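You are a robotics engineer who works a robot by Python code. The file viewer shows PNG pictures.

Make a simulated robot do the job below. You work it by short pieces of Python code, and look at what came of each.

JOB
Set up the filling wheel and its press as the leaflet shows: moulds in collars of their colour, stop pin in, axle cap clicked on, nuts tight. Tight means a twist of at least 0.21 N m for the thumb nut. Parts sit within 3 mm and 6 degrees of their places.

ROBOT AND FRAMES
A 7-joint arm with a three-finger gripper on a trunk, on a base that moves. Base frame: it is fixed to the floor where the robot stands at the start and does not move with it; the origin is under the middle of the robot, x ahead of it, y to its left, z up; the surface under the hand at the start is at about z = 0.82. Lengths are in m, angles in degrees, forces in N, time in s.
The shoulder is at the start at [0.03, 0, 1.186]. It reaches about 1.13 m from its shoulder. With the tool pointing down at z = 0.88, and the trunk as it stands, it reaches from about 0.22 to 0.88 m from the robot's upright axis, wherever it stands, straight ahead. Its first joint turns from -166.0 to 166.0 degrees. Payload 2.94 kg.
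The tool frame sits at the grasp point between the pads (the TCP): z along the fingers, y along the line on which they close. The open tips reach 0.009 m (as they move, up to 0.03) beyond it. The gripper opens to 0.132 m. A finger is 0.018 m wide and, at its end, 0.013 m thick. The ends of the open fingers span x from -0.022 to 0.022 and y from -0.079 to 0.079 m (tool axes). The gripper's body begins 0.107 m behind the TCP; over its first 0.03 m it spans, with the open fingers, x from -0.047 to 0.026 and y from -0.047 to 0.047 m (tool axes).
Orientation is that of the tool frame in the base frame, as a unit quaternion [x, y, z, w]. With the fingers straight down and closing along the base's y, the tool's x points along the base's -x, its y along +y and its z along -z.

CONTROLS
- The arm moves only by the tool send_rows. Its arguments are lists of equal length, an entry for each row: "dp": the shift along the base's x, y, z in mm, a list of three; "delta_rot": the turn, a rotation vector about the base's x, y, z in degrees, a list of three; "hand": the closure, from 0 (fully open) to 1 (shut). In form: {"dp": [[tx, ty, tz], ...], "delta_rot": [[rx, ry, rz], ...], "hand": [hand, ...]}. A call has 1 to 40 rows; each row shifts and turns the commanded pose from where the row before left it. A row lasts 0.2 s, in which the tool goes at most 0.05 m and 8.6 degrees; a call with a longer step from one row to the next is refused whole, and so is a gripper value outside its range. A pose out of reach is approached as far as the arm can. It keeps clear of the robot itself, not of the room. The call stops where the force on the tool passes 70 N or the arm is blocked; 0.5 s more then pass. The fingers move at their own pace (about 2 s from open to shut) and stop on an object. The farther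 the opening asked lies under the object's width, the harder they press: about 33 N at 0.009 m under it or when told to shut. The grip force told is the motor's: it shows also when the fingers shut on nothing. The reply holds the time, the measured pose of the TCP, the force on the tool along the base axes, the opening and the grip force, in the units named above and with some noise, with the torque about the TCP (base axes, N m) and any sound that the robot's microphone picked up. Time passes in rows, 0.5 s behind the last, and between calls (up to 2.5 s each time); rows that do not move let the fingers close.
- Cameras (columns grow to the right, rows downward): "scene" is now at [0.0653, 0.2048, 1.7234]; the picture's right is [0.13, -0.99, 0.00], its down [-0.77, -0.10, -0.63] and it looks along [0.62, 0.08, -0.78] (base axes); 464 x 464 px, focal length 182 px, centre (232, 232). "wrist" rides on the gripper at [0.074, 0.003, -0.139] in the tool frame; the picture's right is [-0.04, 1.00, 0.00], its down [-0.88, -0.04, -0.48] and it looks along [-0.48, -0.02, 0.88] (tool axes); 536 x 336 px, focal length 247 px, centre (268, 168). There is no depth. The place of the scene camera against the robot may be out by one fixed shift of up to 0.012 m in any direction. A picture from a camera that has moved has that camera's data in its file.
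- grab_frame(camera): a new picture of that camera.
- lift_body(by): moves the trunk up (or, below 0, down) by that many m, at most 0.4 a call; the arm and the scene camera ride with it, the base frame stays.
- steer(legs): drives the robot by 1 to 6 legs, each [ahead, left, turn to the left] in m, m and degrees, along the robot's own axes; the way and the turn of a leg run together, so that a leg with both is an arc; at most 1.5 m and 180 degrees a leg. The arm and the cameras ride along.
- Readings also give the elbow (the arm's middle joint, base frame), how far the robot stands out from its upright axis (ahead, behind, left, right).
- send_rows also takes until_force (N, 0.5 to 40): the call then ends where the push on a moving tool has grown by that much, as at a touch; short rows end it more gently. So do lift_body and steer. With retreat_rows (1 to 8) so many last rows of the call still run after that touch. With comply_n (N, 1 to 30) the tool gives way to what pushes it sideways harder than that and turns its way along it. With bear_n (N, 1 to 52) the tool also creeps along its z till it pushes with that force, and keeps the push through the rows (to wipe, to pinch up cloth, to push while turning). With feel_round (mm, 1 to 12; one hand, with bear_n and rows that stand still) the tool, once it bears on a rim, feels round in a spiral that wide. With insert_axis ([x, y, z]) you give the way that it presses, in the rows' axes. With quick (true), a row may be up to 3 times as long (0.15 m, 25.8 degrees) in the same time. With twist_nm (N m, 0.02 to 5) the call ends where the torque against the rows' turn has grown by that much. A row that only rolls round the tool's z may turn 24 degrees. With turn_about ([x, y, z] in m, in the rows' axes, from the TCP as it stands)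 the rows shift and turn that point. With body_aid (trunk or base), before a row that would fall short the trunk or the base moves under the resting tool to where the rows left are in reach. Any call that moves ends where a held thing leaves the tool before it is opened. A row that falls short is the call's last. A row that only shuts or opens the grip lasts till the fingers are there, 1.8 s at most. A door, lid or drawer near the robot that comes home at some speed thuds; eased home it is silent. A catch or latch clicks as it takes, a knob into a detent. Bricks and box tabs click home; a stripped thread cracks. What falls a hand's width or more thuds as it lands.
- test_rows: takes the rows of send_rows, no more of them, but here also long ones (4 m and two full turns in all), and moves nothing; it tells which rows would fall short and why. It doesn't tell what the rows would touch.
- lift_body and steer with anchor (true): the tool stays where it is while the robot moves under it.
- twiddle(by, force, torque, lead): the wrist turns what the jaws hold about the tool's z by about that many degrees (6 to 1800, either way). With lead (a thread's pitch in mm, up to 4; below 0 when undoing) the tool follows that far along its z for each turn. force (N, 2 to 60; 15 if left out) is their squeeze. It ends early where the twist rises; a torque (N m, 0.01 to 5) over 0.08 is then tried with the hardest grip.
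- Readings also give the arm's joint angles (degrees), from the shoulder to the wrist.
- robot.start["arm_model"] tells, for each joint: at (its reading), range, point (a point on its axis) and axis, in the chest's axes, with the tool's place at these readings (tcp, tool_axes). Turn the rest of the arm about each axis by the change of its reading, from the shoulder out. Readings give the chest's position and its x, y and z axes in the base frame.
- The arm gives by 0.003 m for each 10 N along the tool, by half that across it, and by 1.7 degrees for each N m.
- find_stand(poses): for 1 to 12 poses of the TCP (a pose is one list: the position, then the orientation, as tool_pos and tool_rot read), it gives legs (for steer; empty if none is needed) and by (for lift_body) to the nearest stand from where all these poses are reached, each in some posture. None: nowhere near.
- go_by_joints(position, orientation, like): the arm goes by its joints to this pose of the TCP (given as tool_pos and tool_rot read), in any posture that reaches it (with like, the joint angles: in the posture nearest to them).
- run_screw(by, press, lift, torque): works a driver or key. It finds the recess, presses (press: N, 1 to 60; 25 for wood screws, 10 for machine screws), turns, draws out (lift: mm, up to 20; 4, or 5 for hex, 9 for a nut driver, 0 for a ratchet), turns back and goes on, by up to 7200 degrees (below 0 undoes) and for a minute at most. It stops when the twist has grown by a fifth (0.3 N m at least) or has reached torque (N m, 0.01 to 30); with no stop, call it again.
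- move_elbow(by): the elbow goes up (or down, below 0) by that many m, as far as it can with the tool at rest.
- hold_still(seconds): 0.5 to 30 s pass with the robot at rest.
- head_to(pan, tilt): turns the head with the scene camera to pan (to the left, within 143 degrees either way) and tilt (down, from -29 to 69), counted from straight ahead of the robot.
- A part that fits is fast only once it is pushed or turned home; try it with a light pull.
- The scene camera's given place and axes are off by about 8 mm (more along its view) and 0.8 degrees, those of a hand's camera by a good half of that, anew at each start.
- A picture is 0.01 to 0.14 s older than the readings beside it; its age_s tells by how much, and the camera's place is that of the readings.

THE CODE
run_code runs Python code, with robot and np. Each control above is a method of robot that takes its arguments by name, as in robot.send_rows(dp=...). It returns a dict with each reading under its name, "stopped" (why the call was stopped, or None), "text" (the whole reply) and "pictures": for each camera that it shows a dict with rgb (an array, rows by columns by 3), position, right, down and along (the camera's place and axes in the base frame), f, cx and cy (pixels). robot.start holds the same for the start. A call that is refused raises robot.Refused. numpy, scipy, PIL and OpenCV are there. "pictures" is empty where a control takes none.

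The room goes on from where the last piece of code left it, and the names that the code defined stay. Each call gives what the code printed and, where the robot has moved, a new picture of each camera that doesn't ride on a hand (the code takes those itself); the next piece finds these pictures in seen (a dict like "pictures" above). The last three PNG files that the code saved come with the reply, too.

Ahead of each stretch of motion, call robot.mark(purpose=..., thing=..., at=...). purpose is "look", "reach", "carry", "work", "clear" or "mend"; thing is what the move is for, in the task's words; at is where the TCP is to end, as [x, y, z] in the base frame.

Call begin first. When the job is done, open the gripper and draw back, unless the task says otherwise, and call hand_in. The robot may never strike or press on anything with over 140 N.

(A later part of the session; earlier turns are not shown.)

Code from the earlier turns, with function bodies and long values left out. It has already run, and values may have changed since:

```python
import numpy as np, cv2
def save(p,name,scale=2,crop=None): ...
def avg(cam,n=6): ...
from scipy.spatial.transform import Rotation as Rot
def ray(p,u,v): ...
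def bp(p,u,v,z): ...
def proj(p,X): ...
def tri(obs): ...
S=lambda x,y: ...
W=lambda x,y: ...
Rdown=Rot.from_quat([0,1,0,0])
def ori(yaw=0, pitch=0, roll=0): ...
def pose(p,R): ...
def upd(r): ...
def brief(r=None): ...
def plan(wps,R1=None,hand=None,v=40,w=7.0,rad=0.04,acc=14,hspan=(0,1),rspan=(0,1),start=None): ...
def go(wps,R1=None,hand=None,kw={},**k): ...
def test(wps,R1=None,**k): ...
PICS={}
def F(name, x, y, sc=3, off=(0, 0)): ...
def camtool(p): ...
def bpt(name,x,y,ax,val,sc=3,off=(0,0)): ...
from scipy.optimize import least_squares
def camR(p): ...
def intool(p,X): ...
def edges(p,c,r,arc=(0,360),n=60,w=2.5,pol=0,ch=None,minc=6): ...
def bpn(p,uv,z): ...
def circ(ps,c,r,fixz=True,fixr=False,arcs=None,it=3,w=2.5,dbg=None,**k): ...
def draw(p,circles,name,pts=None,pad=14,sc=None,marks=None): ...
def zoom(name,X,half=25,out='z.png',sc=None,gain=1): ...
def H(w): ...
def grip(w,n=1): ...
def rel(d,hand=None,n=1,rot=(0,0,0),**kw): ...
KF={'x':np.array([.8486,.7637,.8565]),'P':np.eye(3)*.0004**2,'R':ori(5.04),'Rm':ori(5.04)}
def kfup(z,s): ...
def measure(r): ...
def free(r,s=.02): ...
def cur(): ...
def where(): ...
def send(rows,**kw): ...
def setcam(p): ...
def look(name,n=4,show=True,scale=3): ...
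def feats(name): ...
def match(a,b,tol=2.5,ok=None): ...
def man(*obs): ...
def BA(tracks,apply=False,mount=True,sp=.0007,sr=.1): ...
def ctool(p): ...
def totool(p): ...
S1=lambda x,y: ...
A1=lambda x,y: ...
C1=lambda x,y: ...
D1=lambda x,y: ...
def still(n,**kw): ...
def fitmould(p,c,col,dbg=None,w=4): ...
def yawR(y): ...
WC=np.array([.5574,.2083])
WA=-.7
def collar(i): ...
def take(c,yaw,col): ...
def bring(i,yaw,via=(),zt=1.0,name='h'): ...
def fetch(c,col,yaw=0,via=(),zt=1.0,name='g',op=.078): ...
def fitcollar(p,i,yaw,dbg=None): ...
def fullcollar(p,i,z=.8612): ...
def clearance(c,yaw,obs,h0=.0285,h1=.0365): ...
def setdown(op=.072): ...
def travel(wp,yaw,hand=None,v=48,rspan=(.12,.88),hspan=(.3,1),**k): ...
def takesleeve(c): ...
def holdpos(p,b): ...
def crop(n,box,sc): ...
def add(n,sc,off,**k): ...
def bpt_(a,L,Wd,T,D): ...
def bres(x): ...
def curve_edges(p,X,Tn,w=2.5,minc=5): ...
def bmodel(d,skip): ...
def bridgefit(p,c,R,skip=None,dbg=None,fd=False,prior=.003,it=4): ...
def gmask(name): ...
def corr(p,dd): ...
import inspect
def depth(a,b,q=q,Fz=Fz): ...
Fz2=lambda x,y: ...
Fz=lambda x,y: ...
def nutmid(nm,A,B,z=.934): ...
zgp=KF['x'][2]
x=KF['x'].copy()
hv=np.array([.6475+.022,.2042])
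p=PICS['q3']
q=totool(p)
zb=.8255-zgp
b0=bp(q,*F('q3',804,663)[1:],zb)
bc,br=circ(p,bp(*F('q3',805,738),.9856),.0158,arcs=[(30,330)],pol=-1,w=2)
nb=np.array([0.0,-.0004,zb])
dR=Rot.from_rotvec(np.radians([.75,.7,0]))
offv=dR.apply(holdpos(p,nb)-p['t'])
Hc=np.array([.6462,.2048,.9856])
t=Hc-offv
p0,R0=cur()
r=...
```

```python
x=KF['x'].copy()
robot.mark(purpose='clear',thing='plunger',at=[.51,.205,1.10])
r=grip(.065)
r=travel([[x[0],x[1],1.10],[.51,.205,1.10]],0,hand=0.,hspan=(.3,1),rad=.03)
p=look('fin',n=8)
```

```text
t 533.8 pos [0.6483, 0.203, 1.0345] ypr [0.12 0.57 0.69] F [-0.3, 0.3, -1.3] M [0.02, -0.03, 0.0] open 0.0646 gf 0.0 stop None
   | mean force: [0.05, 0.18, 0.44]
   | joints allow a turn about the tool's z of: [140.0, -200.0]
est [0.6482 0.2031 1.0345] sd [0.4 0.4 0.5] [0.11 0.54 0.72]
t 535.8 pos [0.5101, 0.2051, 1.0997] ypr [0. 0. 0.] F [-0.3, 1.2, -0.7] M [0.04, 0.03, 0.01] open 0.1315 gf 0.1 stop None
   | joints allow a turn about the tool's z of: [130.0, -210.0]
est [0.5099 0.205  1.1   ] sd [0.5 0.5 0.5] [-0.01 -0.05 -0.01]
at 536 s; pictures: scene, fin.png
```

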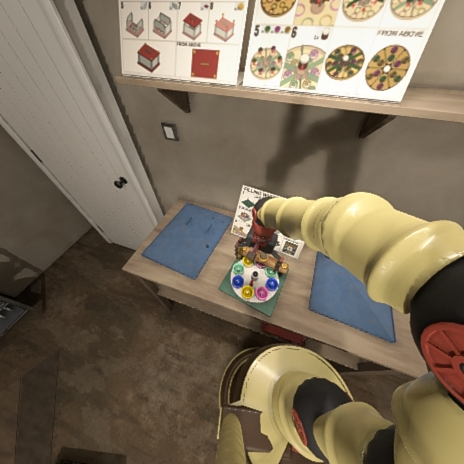

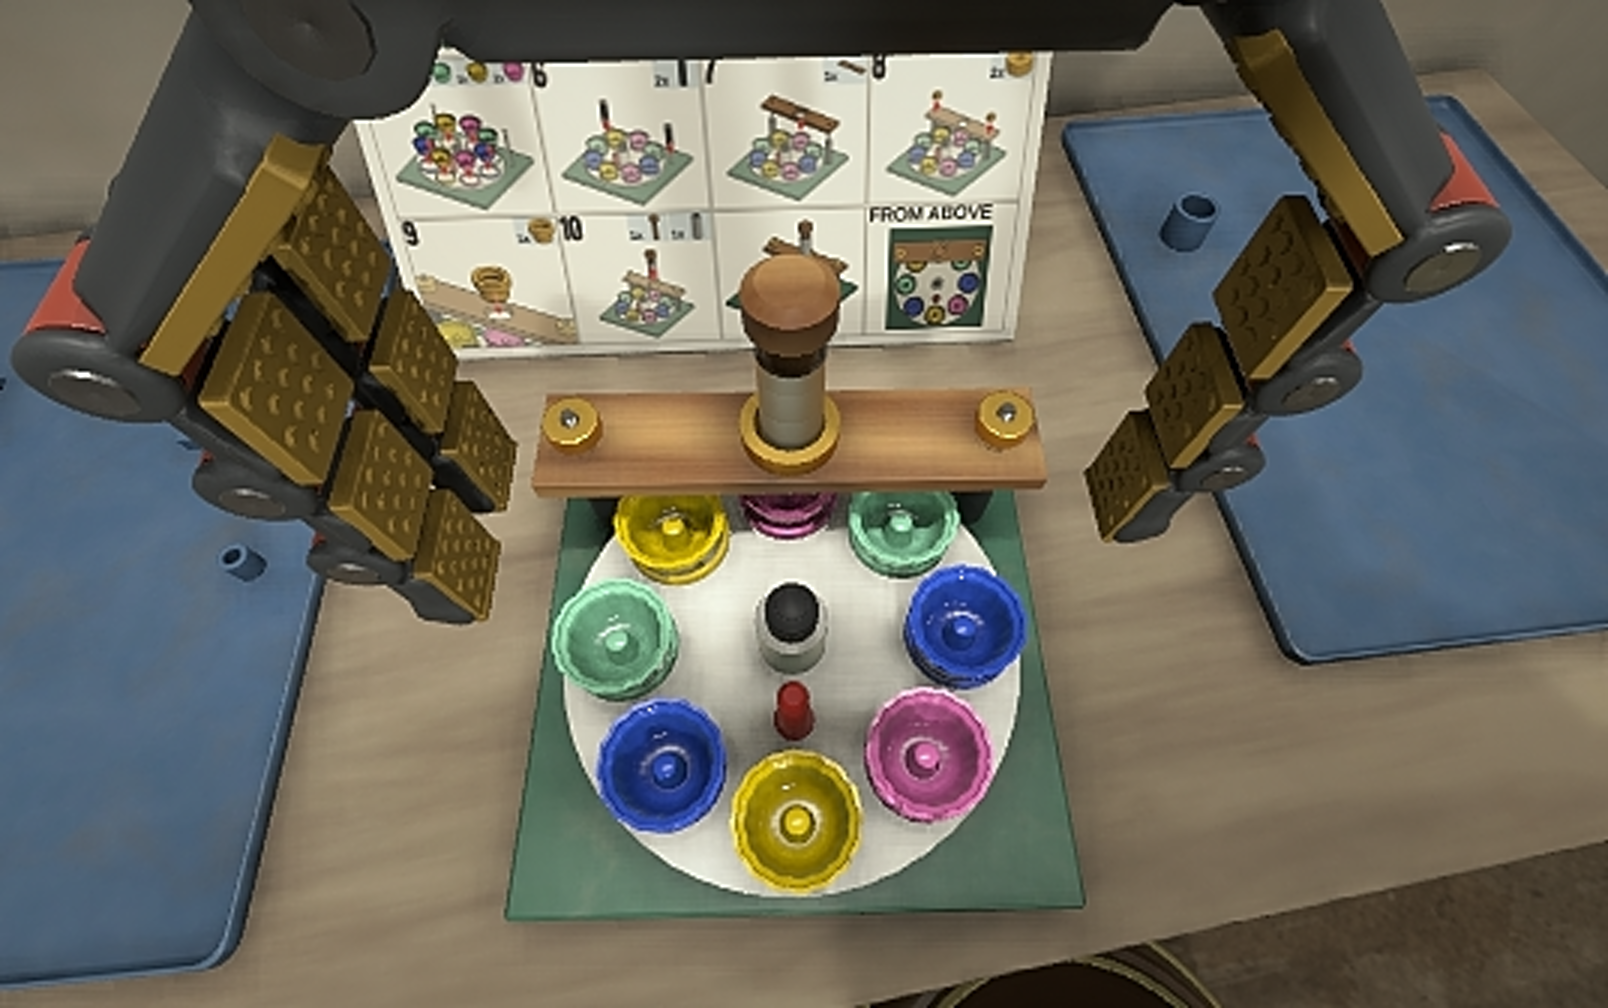

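```python
p=PICS['fin']
pts={'yellow near':(797,820),'pink near':(929,752),'blue right':(966,620),'green far':(903,520),'yellow far':(670,523),'green left':(614,637),'blue left':(662,763)}
C=[]
for k,v in pts.items():
    arcs=[(95,265)] if 'far' in k else None
    c,rr=circ(p,bp(*F('fin',*v),.882),.0305,arcs=arcs,w=2.5);C.append(c[:2])
C=np.array(C);idx=np.array([0,1,2,3,5,6,7])
def res(x): 
    a=x[3]+np.radians(45)*idx
    return (C-np.c_[x[0]+x[2]*np.cos(a),x[1]+x[2]*np.sin(a)]).ravel()
o=least_squares(res,[.558,.208,.088,np.pi]);print(o.x[:3],np.degrees(o.x[3]));print(dict(zip(pts,(np.linalg.norm(o.fun.reshape(-1,2),axis=1)*1000).round(1))))
print('cap',bp(*F('fin',791,608),.91))
zoom('fin',(790,480),100,'z.png',gain=1.3)
zoom('n1h',(275,490),42,'z2.png')
zoom('n1e',(794,295),30,'z3.png')
```

```text
circle [0.4686 0.2106 0.882 ] r 0.0284 n 46 med px 0.18
circle [0.4926 0.1476 0.882 ] r 0.0285 n 55 med px 0.39
circle [0.5561 0.1214 0.882 ] r 0.0291 n 54 med px 0.37
circle [0.6067 0.1502 0.882 ] r 0.0266 n 26 med px 0.11
circle [0.613  0.2692 0.882 ] r 0.0267 n 24 med px 0.17
circle [0.5561 0.2987 0.882 ] r 0.0289 n 57 med px 0.24
circle [0.4929 0.27   0.882 ] r 0.0292 n 59 med px 0.27
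[0.5531 0.2096 0.0854] 179.57193313793528
{'yellow near': np.float64(1.0), 'pink near': np.float64(2.0), 'blue right': np.float64(4.6), 'green far': np.float64(6.5), 'yellow far': np.float64(1.0), 'green left': np.float64(4.4), 'blue left': np.float64(0.5)}
cap [0.5562 0.2087 0.91  ]
z.png sc 4 off (163, 60)
z2.png sc 10 off (49, 121)
z3.png sc 15 off (234, 68)
at 536 s; pictures: z.png, z2.png, z3.png
```

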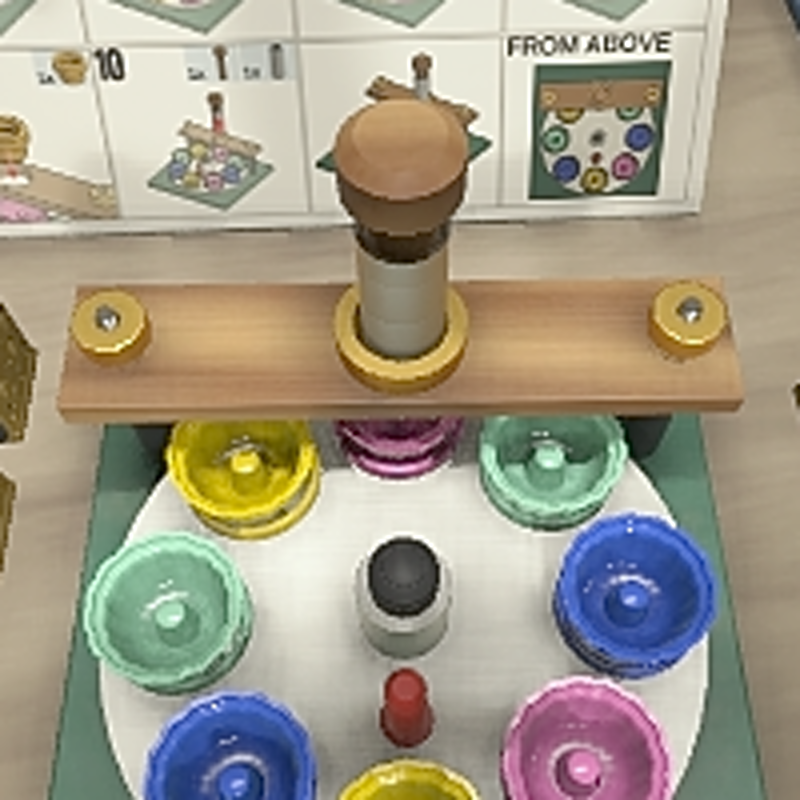

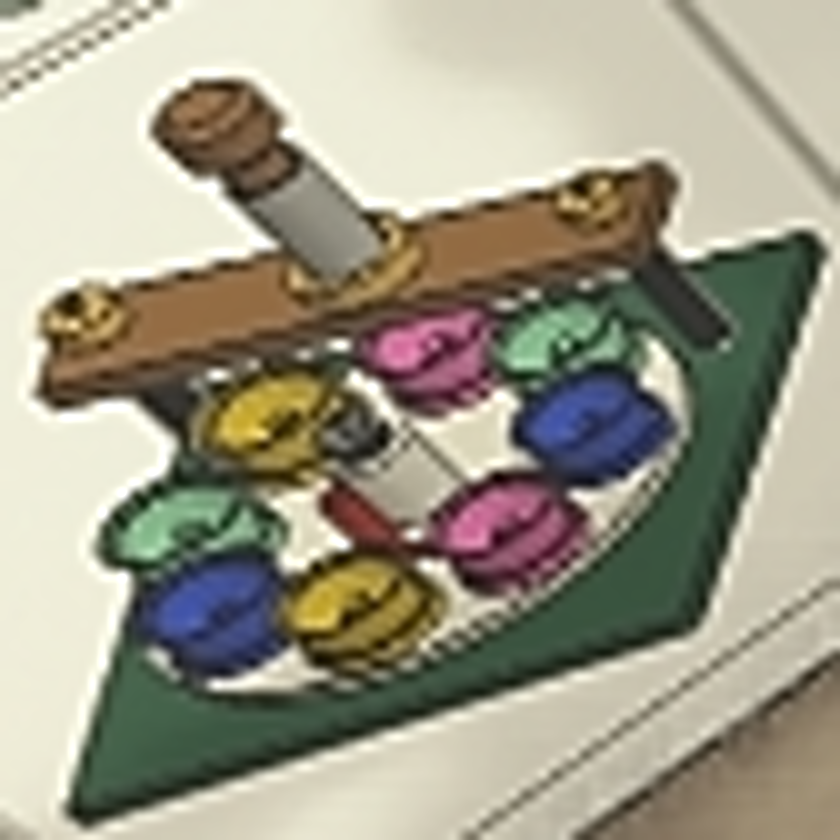

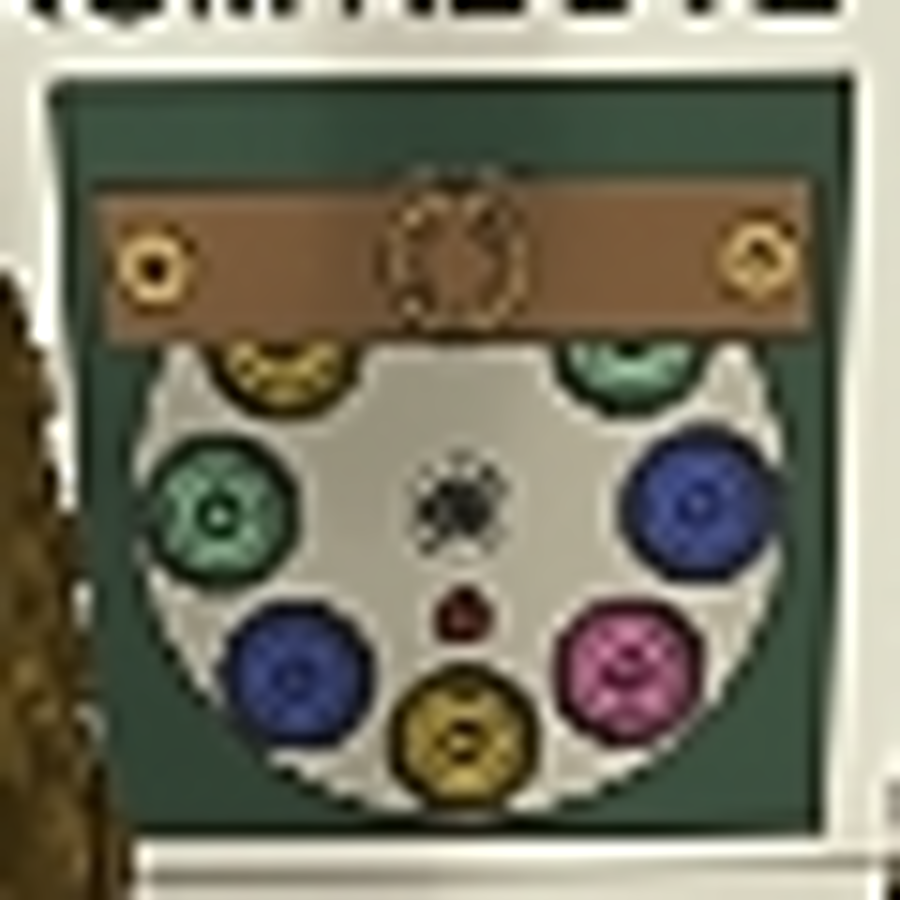

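```python
S={'fin':{0:(797,821),1:(925,756),2:(962,628),3:(900,524),5:(673,526),6:(618,642),7:(666,768)},
   'n2j':{0:(1467,625),1:(1411,440),2:(1254,324),6:(1098,731),7:(1339,758)},
   'n2f':{0:(1503,773),1:(1486,569),2:(1337,414),3:(1155,370),5:(950,591),6:(1074,795),7:(1323,878)},
   'q4':{2:(1052,933),3:(959,758),5:(636,767),6:(552,958)},
   'n1h':{2:(968,906),3:(741,800),4:(490,889)},
   'z3':{3:(995,788),4:(799,697),5:(602,795)}}
for k,d in S.items():
    best=None
    for z in np.arange(.860,.882,.001):
        C=np.array([bp(*F(k,*v),z)[:2] for v in d.values()]);idx=np.array(list(d))
        def res(x):
            a=x[2]+np.radians(45)*idx
            return (C-np.c_[x[0]+.0885*np.cos(a),x[1]+.0885*np.sin(a)]).ravel()
        o=least_squares(res,[.558,.208,np.pi])
        if best is None or o.cost<best[0]: best=(o.cost,z,o)
    _,z,o=best
    print(k,'z',round(z,3),o.x[:2].round(4),np.degrees(o.x[2]).round(1),dict(zip(d,(np.linalg.norm(o.fun.reshape(-1,2),axis=1)*1000).round(1).tolist())))
```

```text
fin z 0.87 [0.5568 0.2094] 179.7 {0: 0.2, 1: 0.7, 2: 0.1, 3: 1.3, 5: 2.5, 6: 0.6, 7: 1.8}
n2j z 0.872 [0.5588 0.2093] 179.8 {0: 0.9, 1: 0.6, 2: 0.6, 6: 0.6, 7: 1.0}
n2f z 0.872 [0.5577 0.2084] 179.7 {0: 0.2, 1: 0.4, 2: 1.2, 3: 2.0, 5: 1.2, 6: 0.9, 7: 1.2}
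q4 z 0.869 [0.5578 0.2096] 179.6 {2: 1.2, 3: 1.4, 5: 0.6, 6: 0.3}
n1h z 0.873 [0.5584 0.2082] 179.1 {2: 0.9, 3: 1.7, 4: 0.8}
z3 z 0.875 [0.557  0.2104] 178.3 {3: 1.5, 4: 2.5, 5: 1.4}
at 536 s; pictures: none, as the robot has not moved
```

```python
import io,contextlib
def rim(k,i,arcs,dbg=None):
    a=np.radians(179.6+45*i);c=[.5578+.0885*np.cos(a),.209+.0885*np.sin(a),.882]
    with contextlib.redirect_stdout(io.StringIO()):
        c,_=circ(PICS[k],c,.029,arcs=arcs,fixr=True,w=2.5,it=4,dbg=dbg)
    return c[:2]
for k in('z4','z5','r4','r5'):
    d={2:rim(k,2,[(-70,70)]),3:rim(k,3,[(110,250)],'d.png' if k=='z5' else None),5:rim(k,5,[(110,250)],'d2.png' if k=='z5' else None),6:rim(k,6,[(-70,70)])}
    mid=(d[2]+d[6])/2;v=(d[6]-d[2]);ang=np.arctan2(v[1],v[0])-np.pi/2;R_=np.linalg.norm(v)/2
    out={i:((d[i]-mid-.0885*np.array([np.cos(ang+np.pi+np.radians(45*i)),np.sin(ang+np.pi+np.radians(45*i))]))*1000).round(1).tolist() for i in(3,5)}
    print(k,mid.round(4),R_.round(4),np.degrees(ang).round(1),out)
```

```text
z4 [0.5578 0.2097] 0.0877 -0.4 {3: [1.0, 0.2], 5: [0.6, -0.5]}
z5 [0.5584 0.21  ] 0.0887 -0.0 {3: [-0.6, 0.5], 5: [0.2, -2.7]}
r4 [0.5574 0.2092] 0.0878 -0.2 {3: [-0.9, 0.9], 5: [2.3, -1.7]}
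r5 [0.5581 0.2092] 0.0882 -0.4 {3: [-0.4, 1.2], 5: [0.5, -0.1]}
at 536 s; pictures: d.png, d2.png
```

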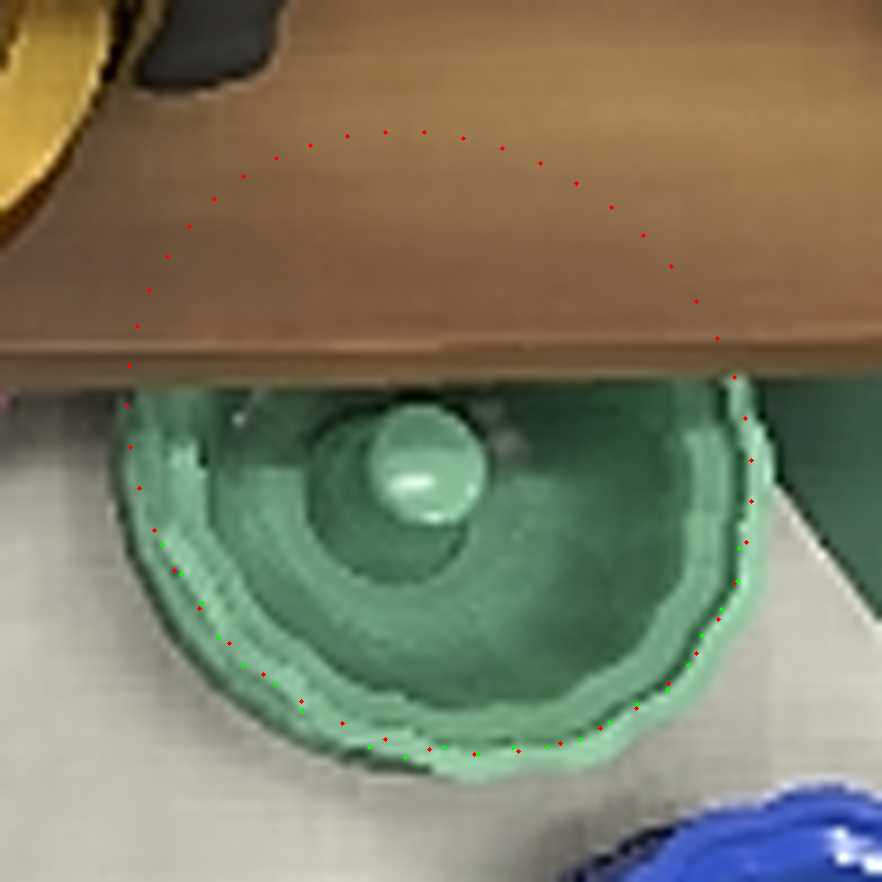

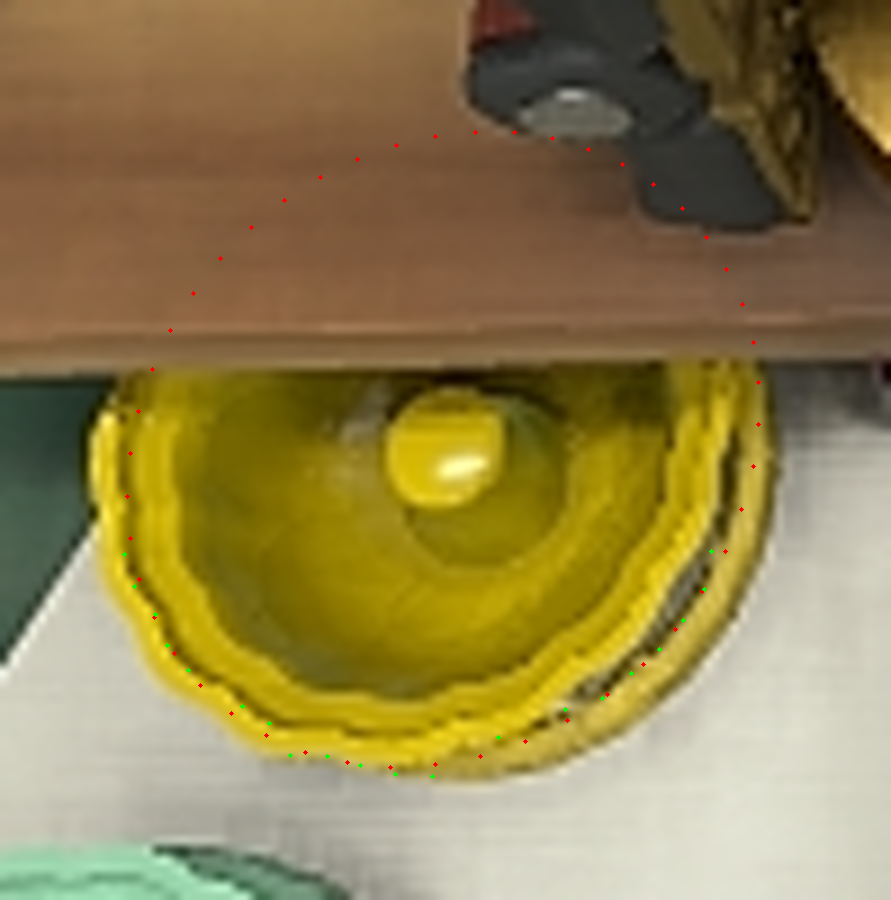

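```python
def stub(k,i,z=.871,dbg=None,c0=None):
    a=np.radians(179.6+45*i);c=c0 if c0 is not None else [.5578+.0885*np.cos(a),.209+.0885*np.sin(a),z]
    with contextlib.redirect_stdout(io.StringIO()):
        c,r=circ(PICS[k],c,.0055,w=2,it=4,pol=-1,dbg=dbg)
    return c[:2],r
S2={'z5':{2:(1149,946),3:(1008,710),5:(577,719),6:(447,982)},'z4':{2:(1127,945),3:(993,723),5:(586,734),6:(466,978)},
    'r4':{2:(1097,945),3:(980,742),5:(605,747),6:(498,973)},'z3':{3:(995,788),4:(799,697),5:(602,795)},'fin':S['fin'],'n1h':S['n1h'],'n2f':S['n2f']}
for k,d in S2.items():
    D={i:stub(k,i,c0=bp(*F(k,*v),.871))[0] for i,v in d.items()}
    C=np.array(list(D.values()));idx=np.array(list(D))
    a=np.radians(179.6+45*idx);E=C-.0885*np.c_[np.cos(a),np.sin(a)]
    print(k,E.mean(0).round(4),{i:((e-E.mean(0))*1000).round(1).tolist() for i,e in zip(D,E)})
```

```text
z5 [0.558 0.21 ] {2: [0.5, -0.2], 3: [-1.1, -0.5], 5: [1.2, 0.9], 6: [-0.7, -0.1]}
z4 [0.5581 0.209 ] {2: [0.8, 0.0], 3: [-1.1, -0.3], 5: [0.9, 0.7], 6: [-0.6, -0.5]}
r4 [0.5571 0.2084] {2: [0.8, -0.2], 3: [-1.1, -0.4], 5: [1.0, 0.8], 6: [-0.7, -0.2]}
z3 [0.5581 0.2081] {3: [-2.1, -0.4], 4: [2.1, -0.7], 5: [-0.0, 1.1]}
fin [0.557  0.2094] {0: [-0.8, -0.5], 1: [-0.1, -0.1], 2: [0.1, 1.3], 3: [0.3, -0.5], 5: [2.6, 0.9], 6: [-1.2, 0.2], 7: [-0.8, -1.4]}
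n1h [0.5581 0.2076] {2: [0.2, -0.1], 3: [-1.9, 0.1], 4: [1.7, -0.0]}
n2f [0.5571 0.207 ] {0: [-0.8, -0.2], 1: [0.3, -0.2], 2: [0.9, -1.1], 3: [-0.9, -0.6], 5: [1.1, 1.8], 6: [0.0, 1.5], 7: [-0.6, -1.2]}
at 536 s; pictures: none, as the robot has not moved
```

```python
names=list(PICS);print(names[-75:])
zoom('z3',(799,697),16,'z.png');zoom('n1h',(490,889),16,'z2.png')
for k,v in (('z3',(799,697)),('n1h',(490,889))): print(stub(k,4,c0=bp(*F(k,*v),.871)))
```

```text
['u0', 's0', 'm1', 'm2', 'g9', 'h5', 'u5', 's5', 'g10', 'h2', 'u2', 's2', 'g11', 'h6', 'u6', 's6', 'g12', 'h3', 'u3', 's3', 'k1', 't2', 'k2', 'k3', 'k4', 'k5', 'k6', 'n0', 'n1', 'n2', 'n3', 'n4', 'n5', 'n6', 'n7', 'n8', 'b10', 'b11', 'b12', 'b13', 'n2a', 'n2b', 'n2c', 'n2d', 'n2e', 'n2f', 'n2g', 'n2h', 'n2i', 'n2j', 'n1a', 'n1b', 'n1c', 'n1d', 'n1e', 'n1f', 'n1g', 'n1h', 'z0', 'z1', 'z2', 'z3', 'z4', 'z5', 'z6', 'r1', 'r2', 'r3', 'r4', 'r5', 'q1', 'q2', 'q3', 'q4', 'fin']
z.png sc 28 off (250, 216)
z2.png sc 28 off (147, 280)
(array([0.6487, 0.2068]), np.float64(0.0056910375585660115))
(array([0.6483, 0.207 ]), np.float64(0.0056189146779177645))
at 536 s; pictures: z.png, z2.png
```

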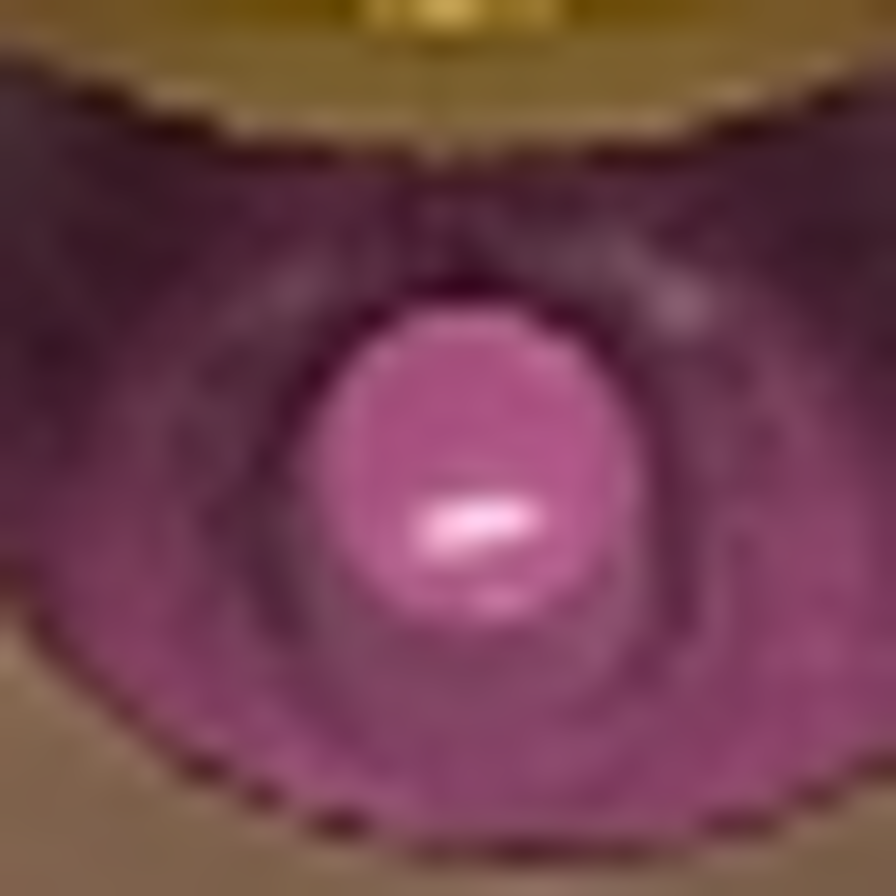

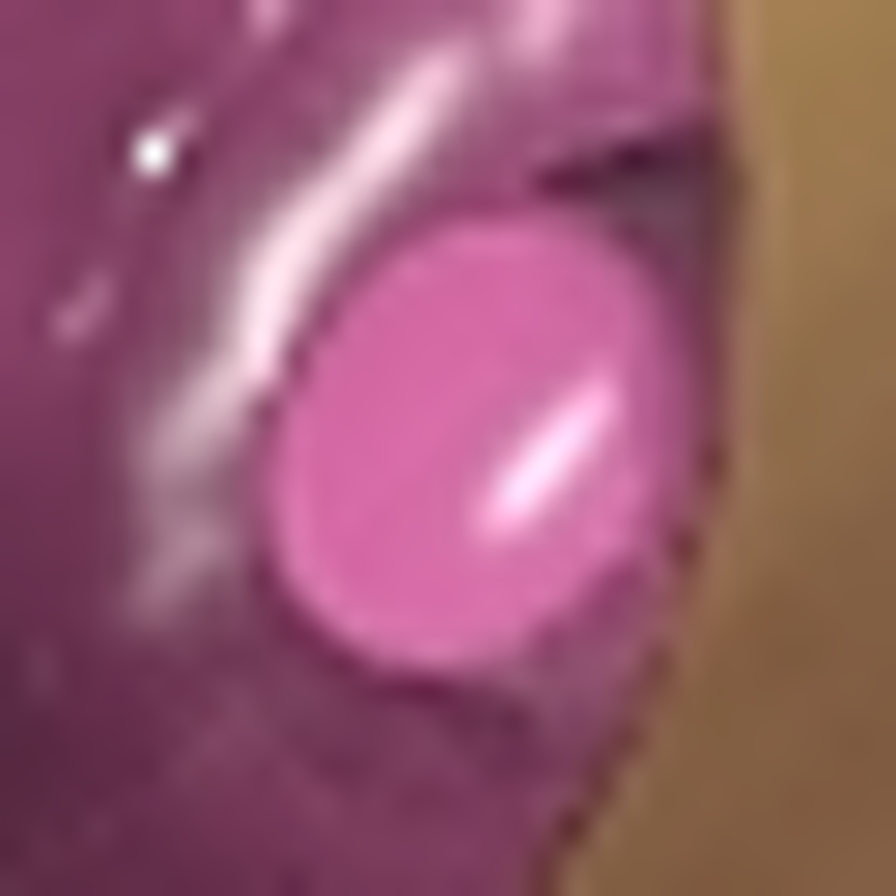

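```python
print(WC,WA)
def det(p,c,r,pol=-1):
    c=np.array(c,float)
    for j,w in enumerate((3,2,1.5)):
        E=edges(p,c,r,n=36,w=w,pol=pol,minc=4)
        if len(E)<20: return None
        X=bpn(p,E,c[2])[:,:2];s=p['f']/np.linalg.norm(p['position']-c)
        o=least_squares(lambda x:(np.linalg.norm(X-x[:2],axis=1)-x[2])*s,np.r_[c[:2],r],loss='cauchy',f_scale=.25,x_scale=.001)
        c[:2]=o.x[:2]
    inl=(np.abs(o.fun)<.4).sum()
    if inl<22 or abs(o.x[2]-r)>.0007: return None
    return proj(p,c)
OBS=[]
for k in names[names.index('s3'):]:
    p=PICS[k]
    for i in range(8):
        a=np.radians(179.6+45*i);c=np.r_[.5578+.0882*np.cos(a),.2088+.0882*np.sin(a),.872]
        d=c-p['position']
        if d@p['along']<=0 or np.linalg.norm(d)>.42 or -d[2]/np.linalg.norm(d)<.75: continue
        u,v=proj(p,c)
        if not(12<u<524 and 12<v<324): continue
        uv=det(p,c,.0055)
        if uv is not None:
            col=p['rgb'][int(uv[1]),int(uv[0])].astype(float)
            OBS.append((k,i,uv))
from collections import Counter
cnt=Counter(k for k,_,_ in OBS);OBS=[o for o in OBS if cnt[o[0]]>=3]
ks=sorted({o[0] for o in OBS},key=names.index);print(ks,Counter(o[1] for o in OBS))
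def res(x):
    z=x[16];out=[]
    for k,i,uv in OBS:
        j=ks.index(k);sh=x[17+3*j:20+3*j]
        out.append(proj(PICS[k],np.r_[x[2*i:2*i+2],z]+sh)-uv)
    return np.r_[np.concatenate(out)/.3,x[17:]/.0008]
x0=np.r_[np.concatenate([[.5578+.0882*np.cos(np.radians(179.6+45*i)),.2088+.0882*np.sin(np.radians(179.6+45*i))] for i in range(8)]),.872,np.zeros(3*len(ks))]
o=least_squares(res,x0,loss='soft_l1',x_scale=.001)
M=o.x[:16].reshape(8,2);print('z',o.x[16],'med',np.median(abs(o.fun)))
def r2(x):
    a=x[3]+np.radians(45)*np.arange(8);return (M-np.c_[x[0]+x[2]*np.cos(a),x[1]+x[2]*np.sin(a)]).ravel()
o2=least_squares(r2,[.558,.208,.088,np.pi]);print(o2.x[:3],np.degrees(o2.x[3]));print((o2.fun.reshape(8,2)*1000).round(1).tolist())
print([k for k,i,_ in OBS if i==4])
```

```text
[0.5574 0.2083] -0.7
['k2', 'k3', 'k5', 'k6', 'n5', 'n6', 'n8', 'b10', 'n1e', 'n1f', 'n1h', 'z3', 'z5', 'z6', 'r4', 'r5', 'q4', 'fin'] Counter({5: 12, 3: 11, 2: 9, 6: 8, 4: 6, 0: 4, 7: 3, 1: 2})
z 0.8713810508079959 med 0.2854174910844901
[0.5576 0.2081 0.0891] 179.72467991815944
[[-0.4, 0.1], [-0.1, 0.8], [0.6, 0.2], [-1.8, 0.3], [1.7, -0.5], [0.6, 0.7], [-0.4, -0.1], [-0.3, -1.4]]
['k2', 'k3', 'k5', 'k6', 'n1h', 'z3']
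at 536 s; pictures: none, as the robot has not moved
```

```python
P4=np.array([.6465,.2075,.87])
for k in names[names.index('s3'):names.index('b10')]:
    p=PICS[k];d=P4-p['position']
    if d@p['along']>0:
        u,v=proj(p,P4)
        if 20<u<516 and 20<v<316: print(k,p['position'].round(3),int(u),int(v),round(np.linalg.norm(d),3))
zoom('k3',P4,50,'z.png',gain=1.2);zoom('k6',P4,50,'z2.png',gain=1.2);zoom('k2',P4,50,'z3.png',gain=1.2)
```

```text
s3 [0.442 0.216 1.038] 91 215 0.265
k2 [0.602 0.27  1.175] 197 25 0.315
k3 [0.593 0.263 1.054] 151 38 0.199
k6 [0.593 0.152 1.052] 389 24 0.198
n5 [0.701 0.341 1.138] 230 161 0.304
n6 [0.651 0.291 1.119] 268 123 0.263
n7 [0.651 0.29  1.11 ] 269 125 0.254
n8 [0.65  0.29  1.109] 269 126 0.253
z.png sc 9 off (334, 247)
z2.png sc 9 off (96, 261)
z3.png sc 9 off (288, 260)
at 536 s; pictures: z.png, z2.png, z3.png
```

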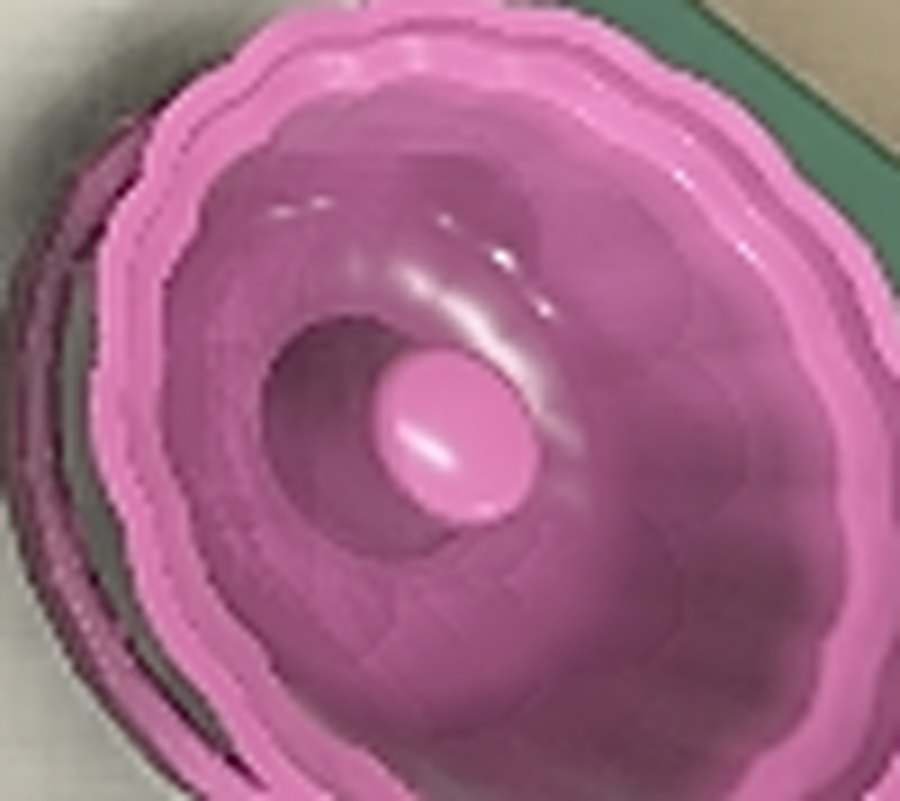

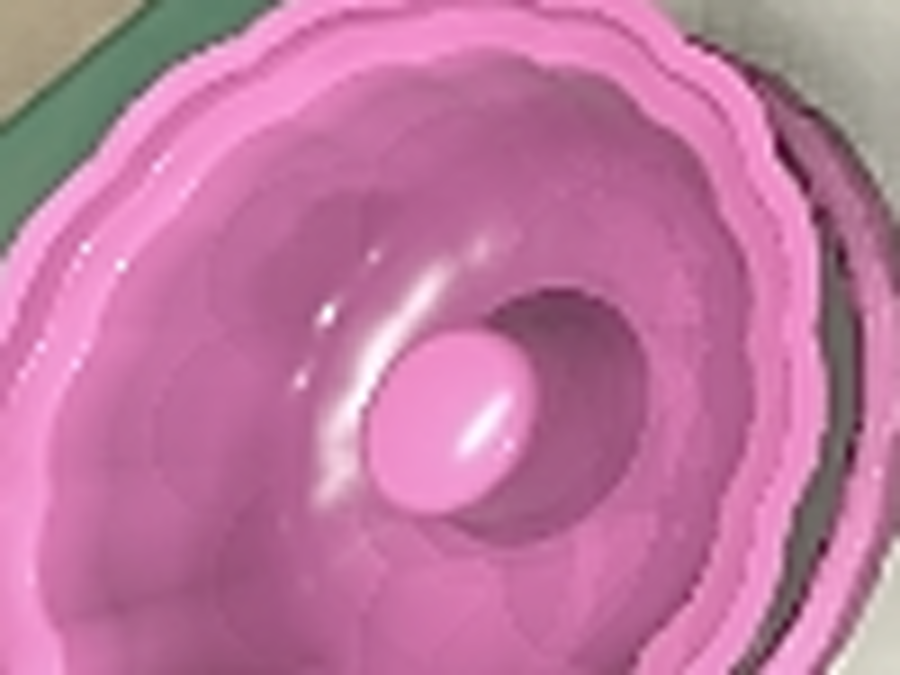

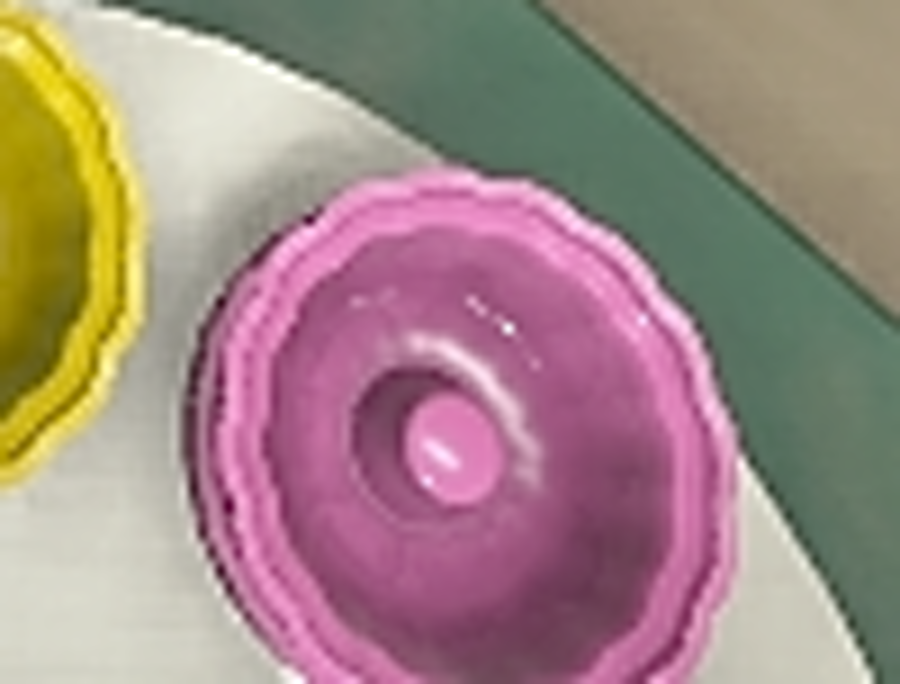

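```python
CH={0:[.5,.5,0],5:[.5,.5,0],1:[.6,0,.4],4:[.6,0,.4],2:[.1,.2,.7],7:[.1,.2,.7],3:[.3,.4,.3],6:[.3,.4,.3]}
def det(p,c,r,pol=-1,ch=None,tol=.0007,need=20,ws=(2.5,1.5,1.2)):
    c=np.array(c,float)
    for w in ws:
        E=edges(p,c,r,n=36,w=w,pol=pol,minc=3,ch=ch)
        if len(E)<16: return None
        X=bpn(p,E,c[2])[:,:2];s=p['f']/np.linalg.norm(p['position']-c)
        o=least_squares(lambda x:np.r_[(np.linalg.norm(X-x[:2],axis=1)-x[2])*s,(x[2]-r)*s*1.5],np.r_[c[:2],r],loss='cauchy',f_scale=.25,x_scale=.001)
        c[:2]=o.x[:2]
    if (np.abs(o.fun[:-1])<.35).sum()<need or abs(o.x[2]-r)>tol: return None
    return proj(p,c)
PT=[np.r_[M[i],.8714] for i in range(8)]+[np.array([.6495,.3140,.934]),np.array([.6445,.0975,.934])]
OBS=[]
for k in names[names.index('k2'):]:
    p=PICS[k]
    for i,c in enumerate(PT):
        if i==8 and names.index(k)<names.index('n2j'): continue
        if i==9 and names.index(k)<names.index('n1g'): continue
        d=c-p['position']
        if d@p['along']<=0 or np.linalg.norm(d)>.45 or -d[2]/np.linalg.norm(d)<.72: continue
        u,v=proj(p,c)
        if not(10<u<526 and 10<v<326): continue
        uv=det(p,c,.0056,ch=CH[i]) if i<8 else det(p,c,.0134,pol=0,ws=(3,2,1.5))
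        if uv is not None: OBS.append((k,i,uv))
cnt=Counter(k for k,_,_ in OBS);OBS=[o for o in OBS if cnt[o[0]]>=3]
ks=sorted({o[0] for o in OBS},key=names.index);print(ks,sorted(Counter(o[1] for o in OBS).items()))
def res(x):
    out=[]
    for k,i,uv in OBS:
        j=ks.index(k);sh=x[22+4*j:25+4*j];X=np.r_[x[2*i:2*i+2],x[20] if i<8 else x[21]];t=PICS[k]['t']
        X=t+Rot.from_rotvec([0,0,x[25+4*j]*2]).apply(X-t)
        out.append(proj(PICS[k],X+sh)-uv)
    return np.r_[np.concatenate(out)/.3,x[22:]/.0008]
x0=np.r_[np.concatenate([c[:2] for c in PT]),.8714,.934,np.zeros(4*len(ks))]
o=least_squares(res,x0,loss='soft_l1',x_scale=.001)
M2=o.x[:16].reshape(8,2);NL,NR=o.x[16:18],o.x[18:20];print('z',o.x[20:22],'med',np.median(abs(o.fun)))
def r2(x):
    a=x[3]+np.radians(45)*np.arange(8);return (M2-np.c_[x[0]+x[2]*np.cos(a),x[1]+x[2]*np.sin(a)]).ravel()
o2=least_squares(r2,[.558,.208,.088,np.pi]);print(o2.x[:3],np.degrees(o2.x[3]));print((o2.fun.reshape(8,2)*1000).round(1).tolist())
v=NL-NR;pa=np.arctan2(v[1],v[0])-np.pi/2;mid=(NL+NR)/2;print('plate angle',np.degrees(pa),mid,np.linalg.norm(v))
ax=mid-o2.x[2]*np.array([np.cos(pa),np.sin(pa)]);print('axle from posts',ax)
for nm,A in(('ring centre',o2.x[:2]),('from posts',ax)):
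    E=r2([A[0],A[1],o2.x[2],pa+np.pi]).reshape(8,2)*1000;print(nm,E.round(1).tolist(),np.linalg.norm(E,axis=1).round(1))
```

```text
['k2', 'k3', 'k5', 'k6', 'n5', 'n6', 'n7', 'n8', 'b10', 'b11', 'b12', 'b13', 'n2e', 'n2f', 'n2h', 'n2i', 'n2j', 'n1e', 'n1f', 'n1h', 'z3', 'z4', 'z5', 'z6', 'r3', 'r4', 'r5', 'q3', 'q4', 'fin'] [(0, 10), (1, 7), (2, 11), (3, 18), (4, 6), (5, 17), (6, 21), (7, 11), (8, 10), (9, 10)]
z [0.8717 0.935 ] med 0.3407727208462556
[0.5578 0.208  0.089 ] 179.7474904478732
[[-0.3, 0.1], [0.2, 0.7], [0.4, -0.0], [-1.8, 0.4], [1.7, -0.5], [0.6, 0.7], [-0.4, 0.0], [-0.3, -1.4]]
plate angle -1.3632627959604515 [0.6468 0.2057] 0.215409109663474
axle from posts [0.5578 0.2078]
ring centre [[-0.4, -1.6], [1.4, -0.5], [2.1, -0.1], [-0.6, 1.6], [1.7, 1.2], [-0.6, 1.9], [-2.1, 0.0], [-1.5, -2.6]] [1.6 1.5 2.1 1.7 2.1 2.  2.1 3. ]
from posts [[-0.4, -1.3], [1.3, -0.3], [2.1, 0.2], [-0.6, 1.8], [1.6, 1.4], [-0.7, 2.2], [-2.2, 0.3], [-1.6, -2.4]] [1.4 1.3 2.1 1.9 2.2 2.3 2.2 2.8]
at 536 s; pictures: none, as the robot has not moved
```

```python
import types
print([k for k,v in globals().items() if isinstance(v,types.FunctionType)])
for k in names:
    if k[0] in 'sum' and len(k)==2: print(k,PICS[k]['t'].round(4),np.degrees((PICS[k]['R']*Rdown.inv()).as_euler('zyx'))[0].round(1))
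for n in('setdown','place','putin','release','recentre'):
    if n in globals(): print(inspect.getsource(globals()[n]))
```

```text
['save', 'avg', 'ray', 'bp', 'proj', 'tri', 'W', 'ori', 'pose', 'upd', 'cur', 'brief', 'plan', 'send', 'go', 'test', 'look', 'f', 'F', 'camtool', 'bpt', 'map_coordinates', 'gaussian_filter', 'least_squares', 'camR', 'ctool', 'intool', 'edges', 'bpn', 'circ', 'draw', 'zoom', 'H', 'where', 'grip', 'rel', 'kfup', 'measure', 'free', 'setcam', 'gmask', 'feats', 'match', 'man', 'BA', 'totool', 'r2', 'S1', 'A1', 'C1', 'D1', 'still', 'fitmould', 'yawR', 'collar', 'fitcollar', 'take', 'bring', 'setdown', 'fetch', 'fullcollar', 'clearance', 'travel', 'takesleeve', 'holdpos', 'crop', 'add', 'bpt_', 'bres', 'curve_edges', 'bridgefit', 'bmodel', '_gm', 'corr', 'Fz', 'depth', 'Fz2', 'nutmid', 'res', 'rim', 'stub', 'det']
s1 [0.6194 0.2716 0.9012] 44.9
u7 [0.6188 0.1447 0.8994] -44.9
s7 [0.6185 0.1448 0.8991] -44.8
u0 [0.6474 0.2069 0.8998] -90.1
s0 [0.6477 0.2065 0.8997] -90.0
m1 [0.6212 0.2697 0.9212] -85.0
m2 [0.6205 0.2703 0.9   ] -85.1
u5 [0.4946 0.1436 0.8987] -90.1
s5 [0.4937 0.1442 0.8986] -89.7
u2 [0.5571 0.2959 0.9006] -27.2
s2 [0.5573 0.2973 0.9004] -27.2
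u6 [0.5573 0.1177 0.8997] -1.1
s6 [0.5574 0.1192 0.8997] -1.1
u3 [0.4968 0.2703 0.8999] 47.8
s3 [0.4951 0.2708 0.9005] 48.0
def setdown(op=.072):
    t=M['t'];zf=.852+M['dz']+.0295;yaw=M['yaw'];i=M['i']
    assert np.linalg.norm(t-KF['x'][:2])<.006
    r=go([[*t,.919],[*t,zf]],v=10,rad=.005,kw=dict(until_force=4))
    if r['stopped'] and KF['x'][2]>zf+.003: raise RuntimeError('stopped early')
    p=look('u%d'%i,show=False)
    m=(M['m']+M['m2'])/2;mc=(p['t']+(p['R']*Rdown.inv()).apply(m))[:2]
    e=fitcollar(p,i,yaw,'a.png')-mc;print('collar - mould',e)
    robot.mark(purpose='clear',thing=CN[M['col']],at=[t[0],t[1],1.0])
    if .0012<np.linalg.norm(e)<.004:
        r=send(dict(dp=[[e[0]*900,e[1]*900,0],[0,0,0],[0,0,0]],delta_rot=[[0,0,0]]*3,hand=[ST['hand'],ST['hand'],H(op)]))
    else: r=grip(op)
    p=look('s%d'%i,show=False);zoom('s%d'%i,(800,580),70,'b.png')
at 536 s; pictures: none, as the robot has not moved
```

```python
zoom('s3',(800,580),70,'z.png');zoom('u3',(800,580),70,'z2.png')
print(M2[7])
```

```text
z.png sc 6 off (196, 123)
z2.png sc 6 off (196, 123)
[0.4949 0.2698]
at 536 s; pictures: z.png, z2.png
```

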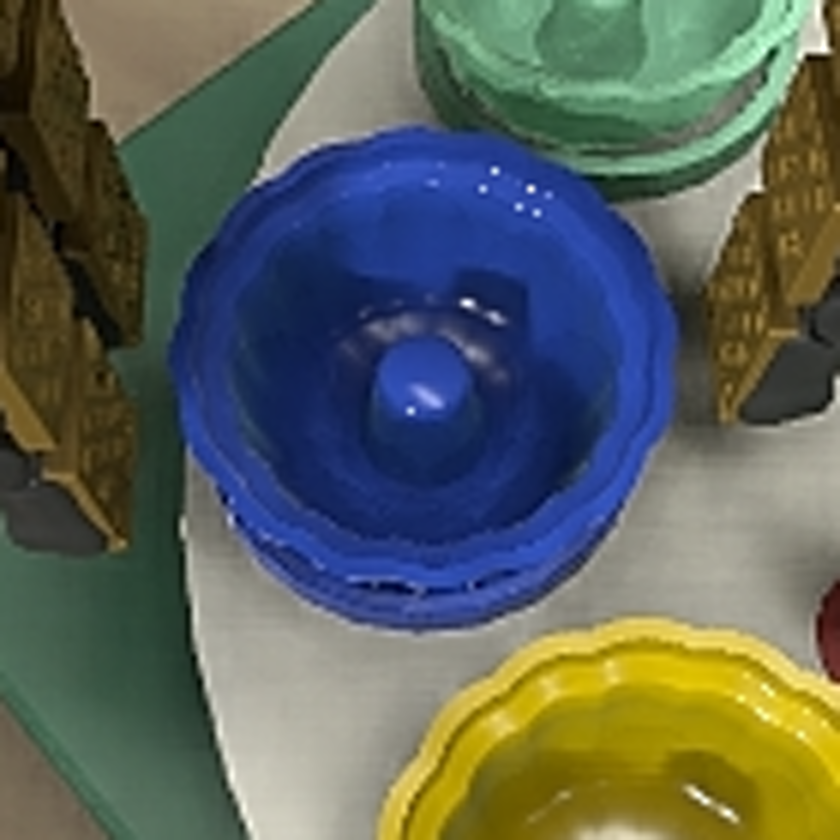

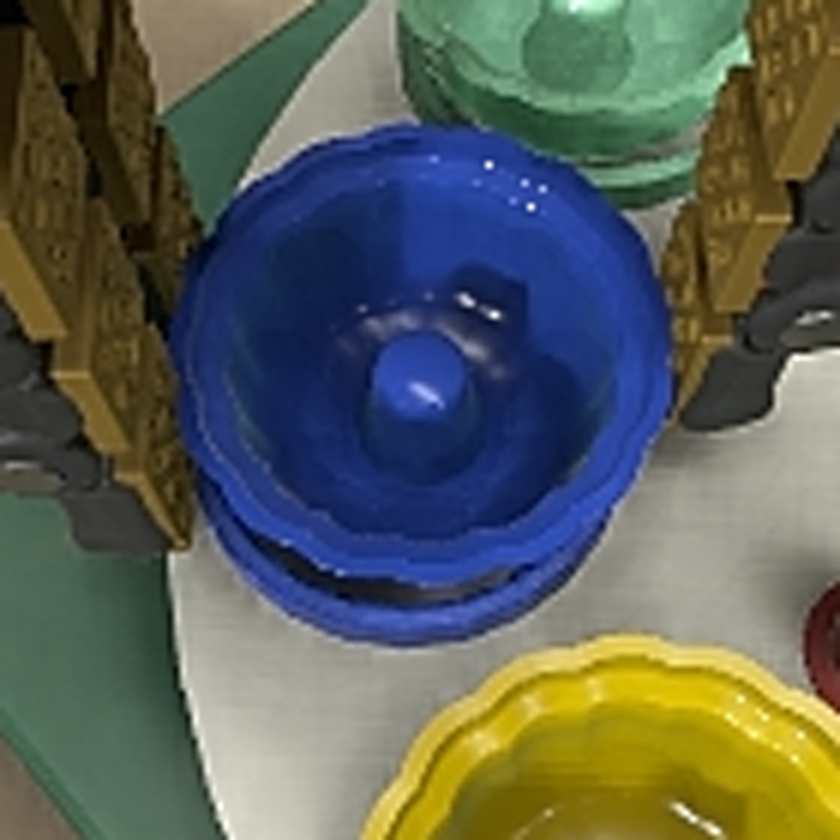

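```python
robot.mark(purpose='mend',thing='blue mould',at=[.4962,.2702,.9005])
r=travel([[.4962,.2702,.99],[.4962,.2702,.922]],45,hand=H(.072),hspan=(0,1),rspan=(0,.7),rad=.05)
p=look('e7')
def stubs(k,ids):
    p=PICS[k];out={}
    for i in ids:
        uv=det(p,np.r_[M2[i],.8717],.0056,ch=CH[i],need=16,tol=.001,ws=(4,2,1.5,1.2))
        if uv is not None: out[i]=bp(p,*uv,.8717)[:2];print(i,out[i],((out[i]-M2[i])*1000).round(1))
    return out
o7=stubs('e7',[7,6,0,1,5])
```

```text
t 538.8 pos [0.4971, 0.2687, 0.9228] ypr [44.92  0.04 -0.11] F [0.8, 0.5, -0.3] M [-0.01, 0.01, 0.02] open 0.0721 gf 0.1 stop None
   | joints allow a turn about the tool's z of: [170.0, -170.0]
est [0.4962 0.2694 0.9228] sd [0.5 0.5 0.5] [44.94  0.05 -0.11]
7 [0.4937 0.2711] [-1.2  1.3]
6 [0.5568 0.2982] [-1.   1.2]
0 [0.4675 0.2101] [-1.   1.5]
1 [0.4936 0.1479] [-1.1  1.8]
at 539 s; pictures: scene, e7.png
```

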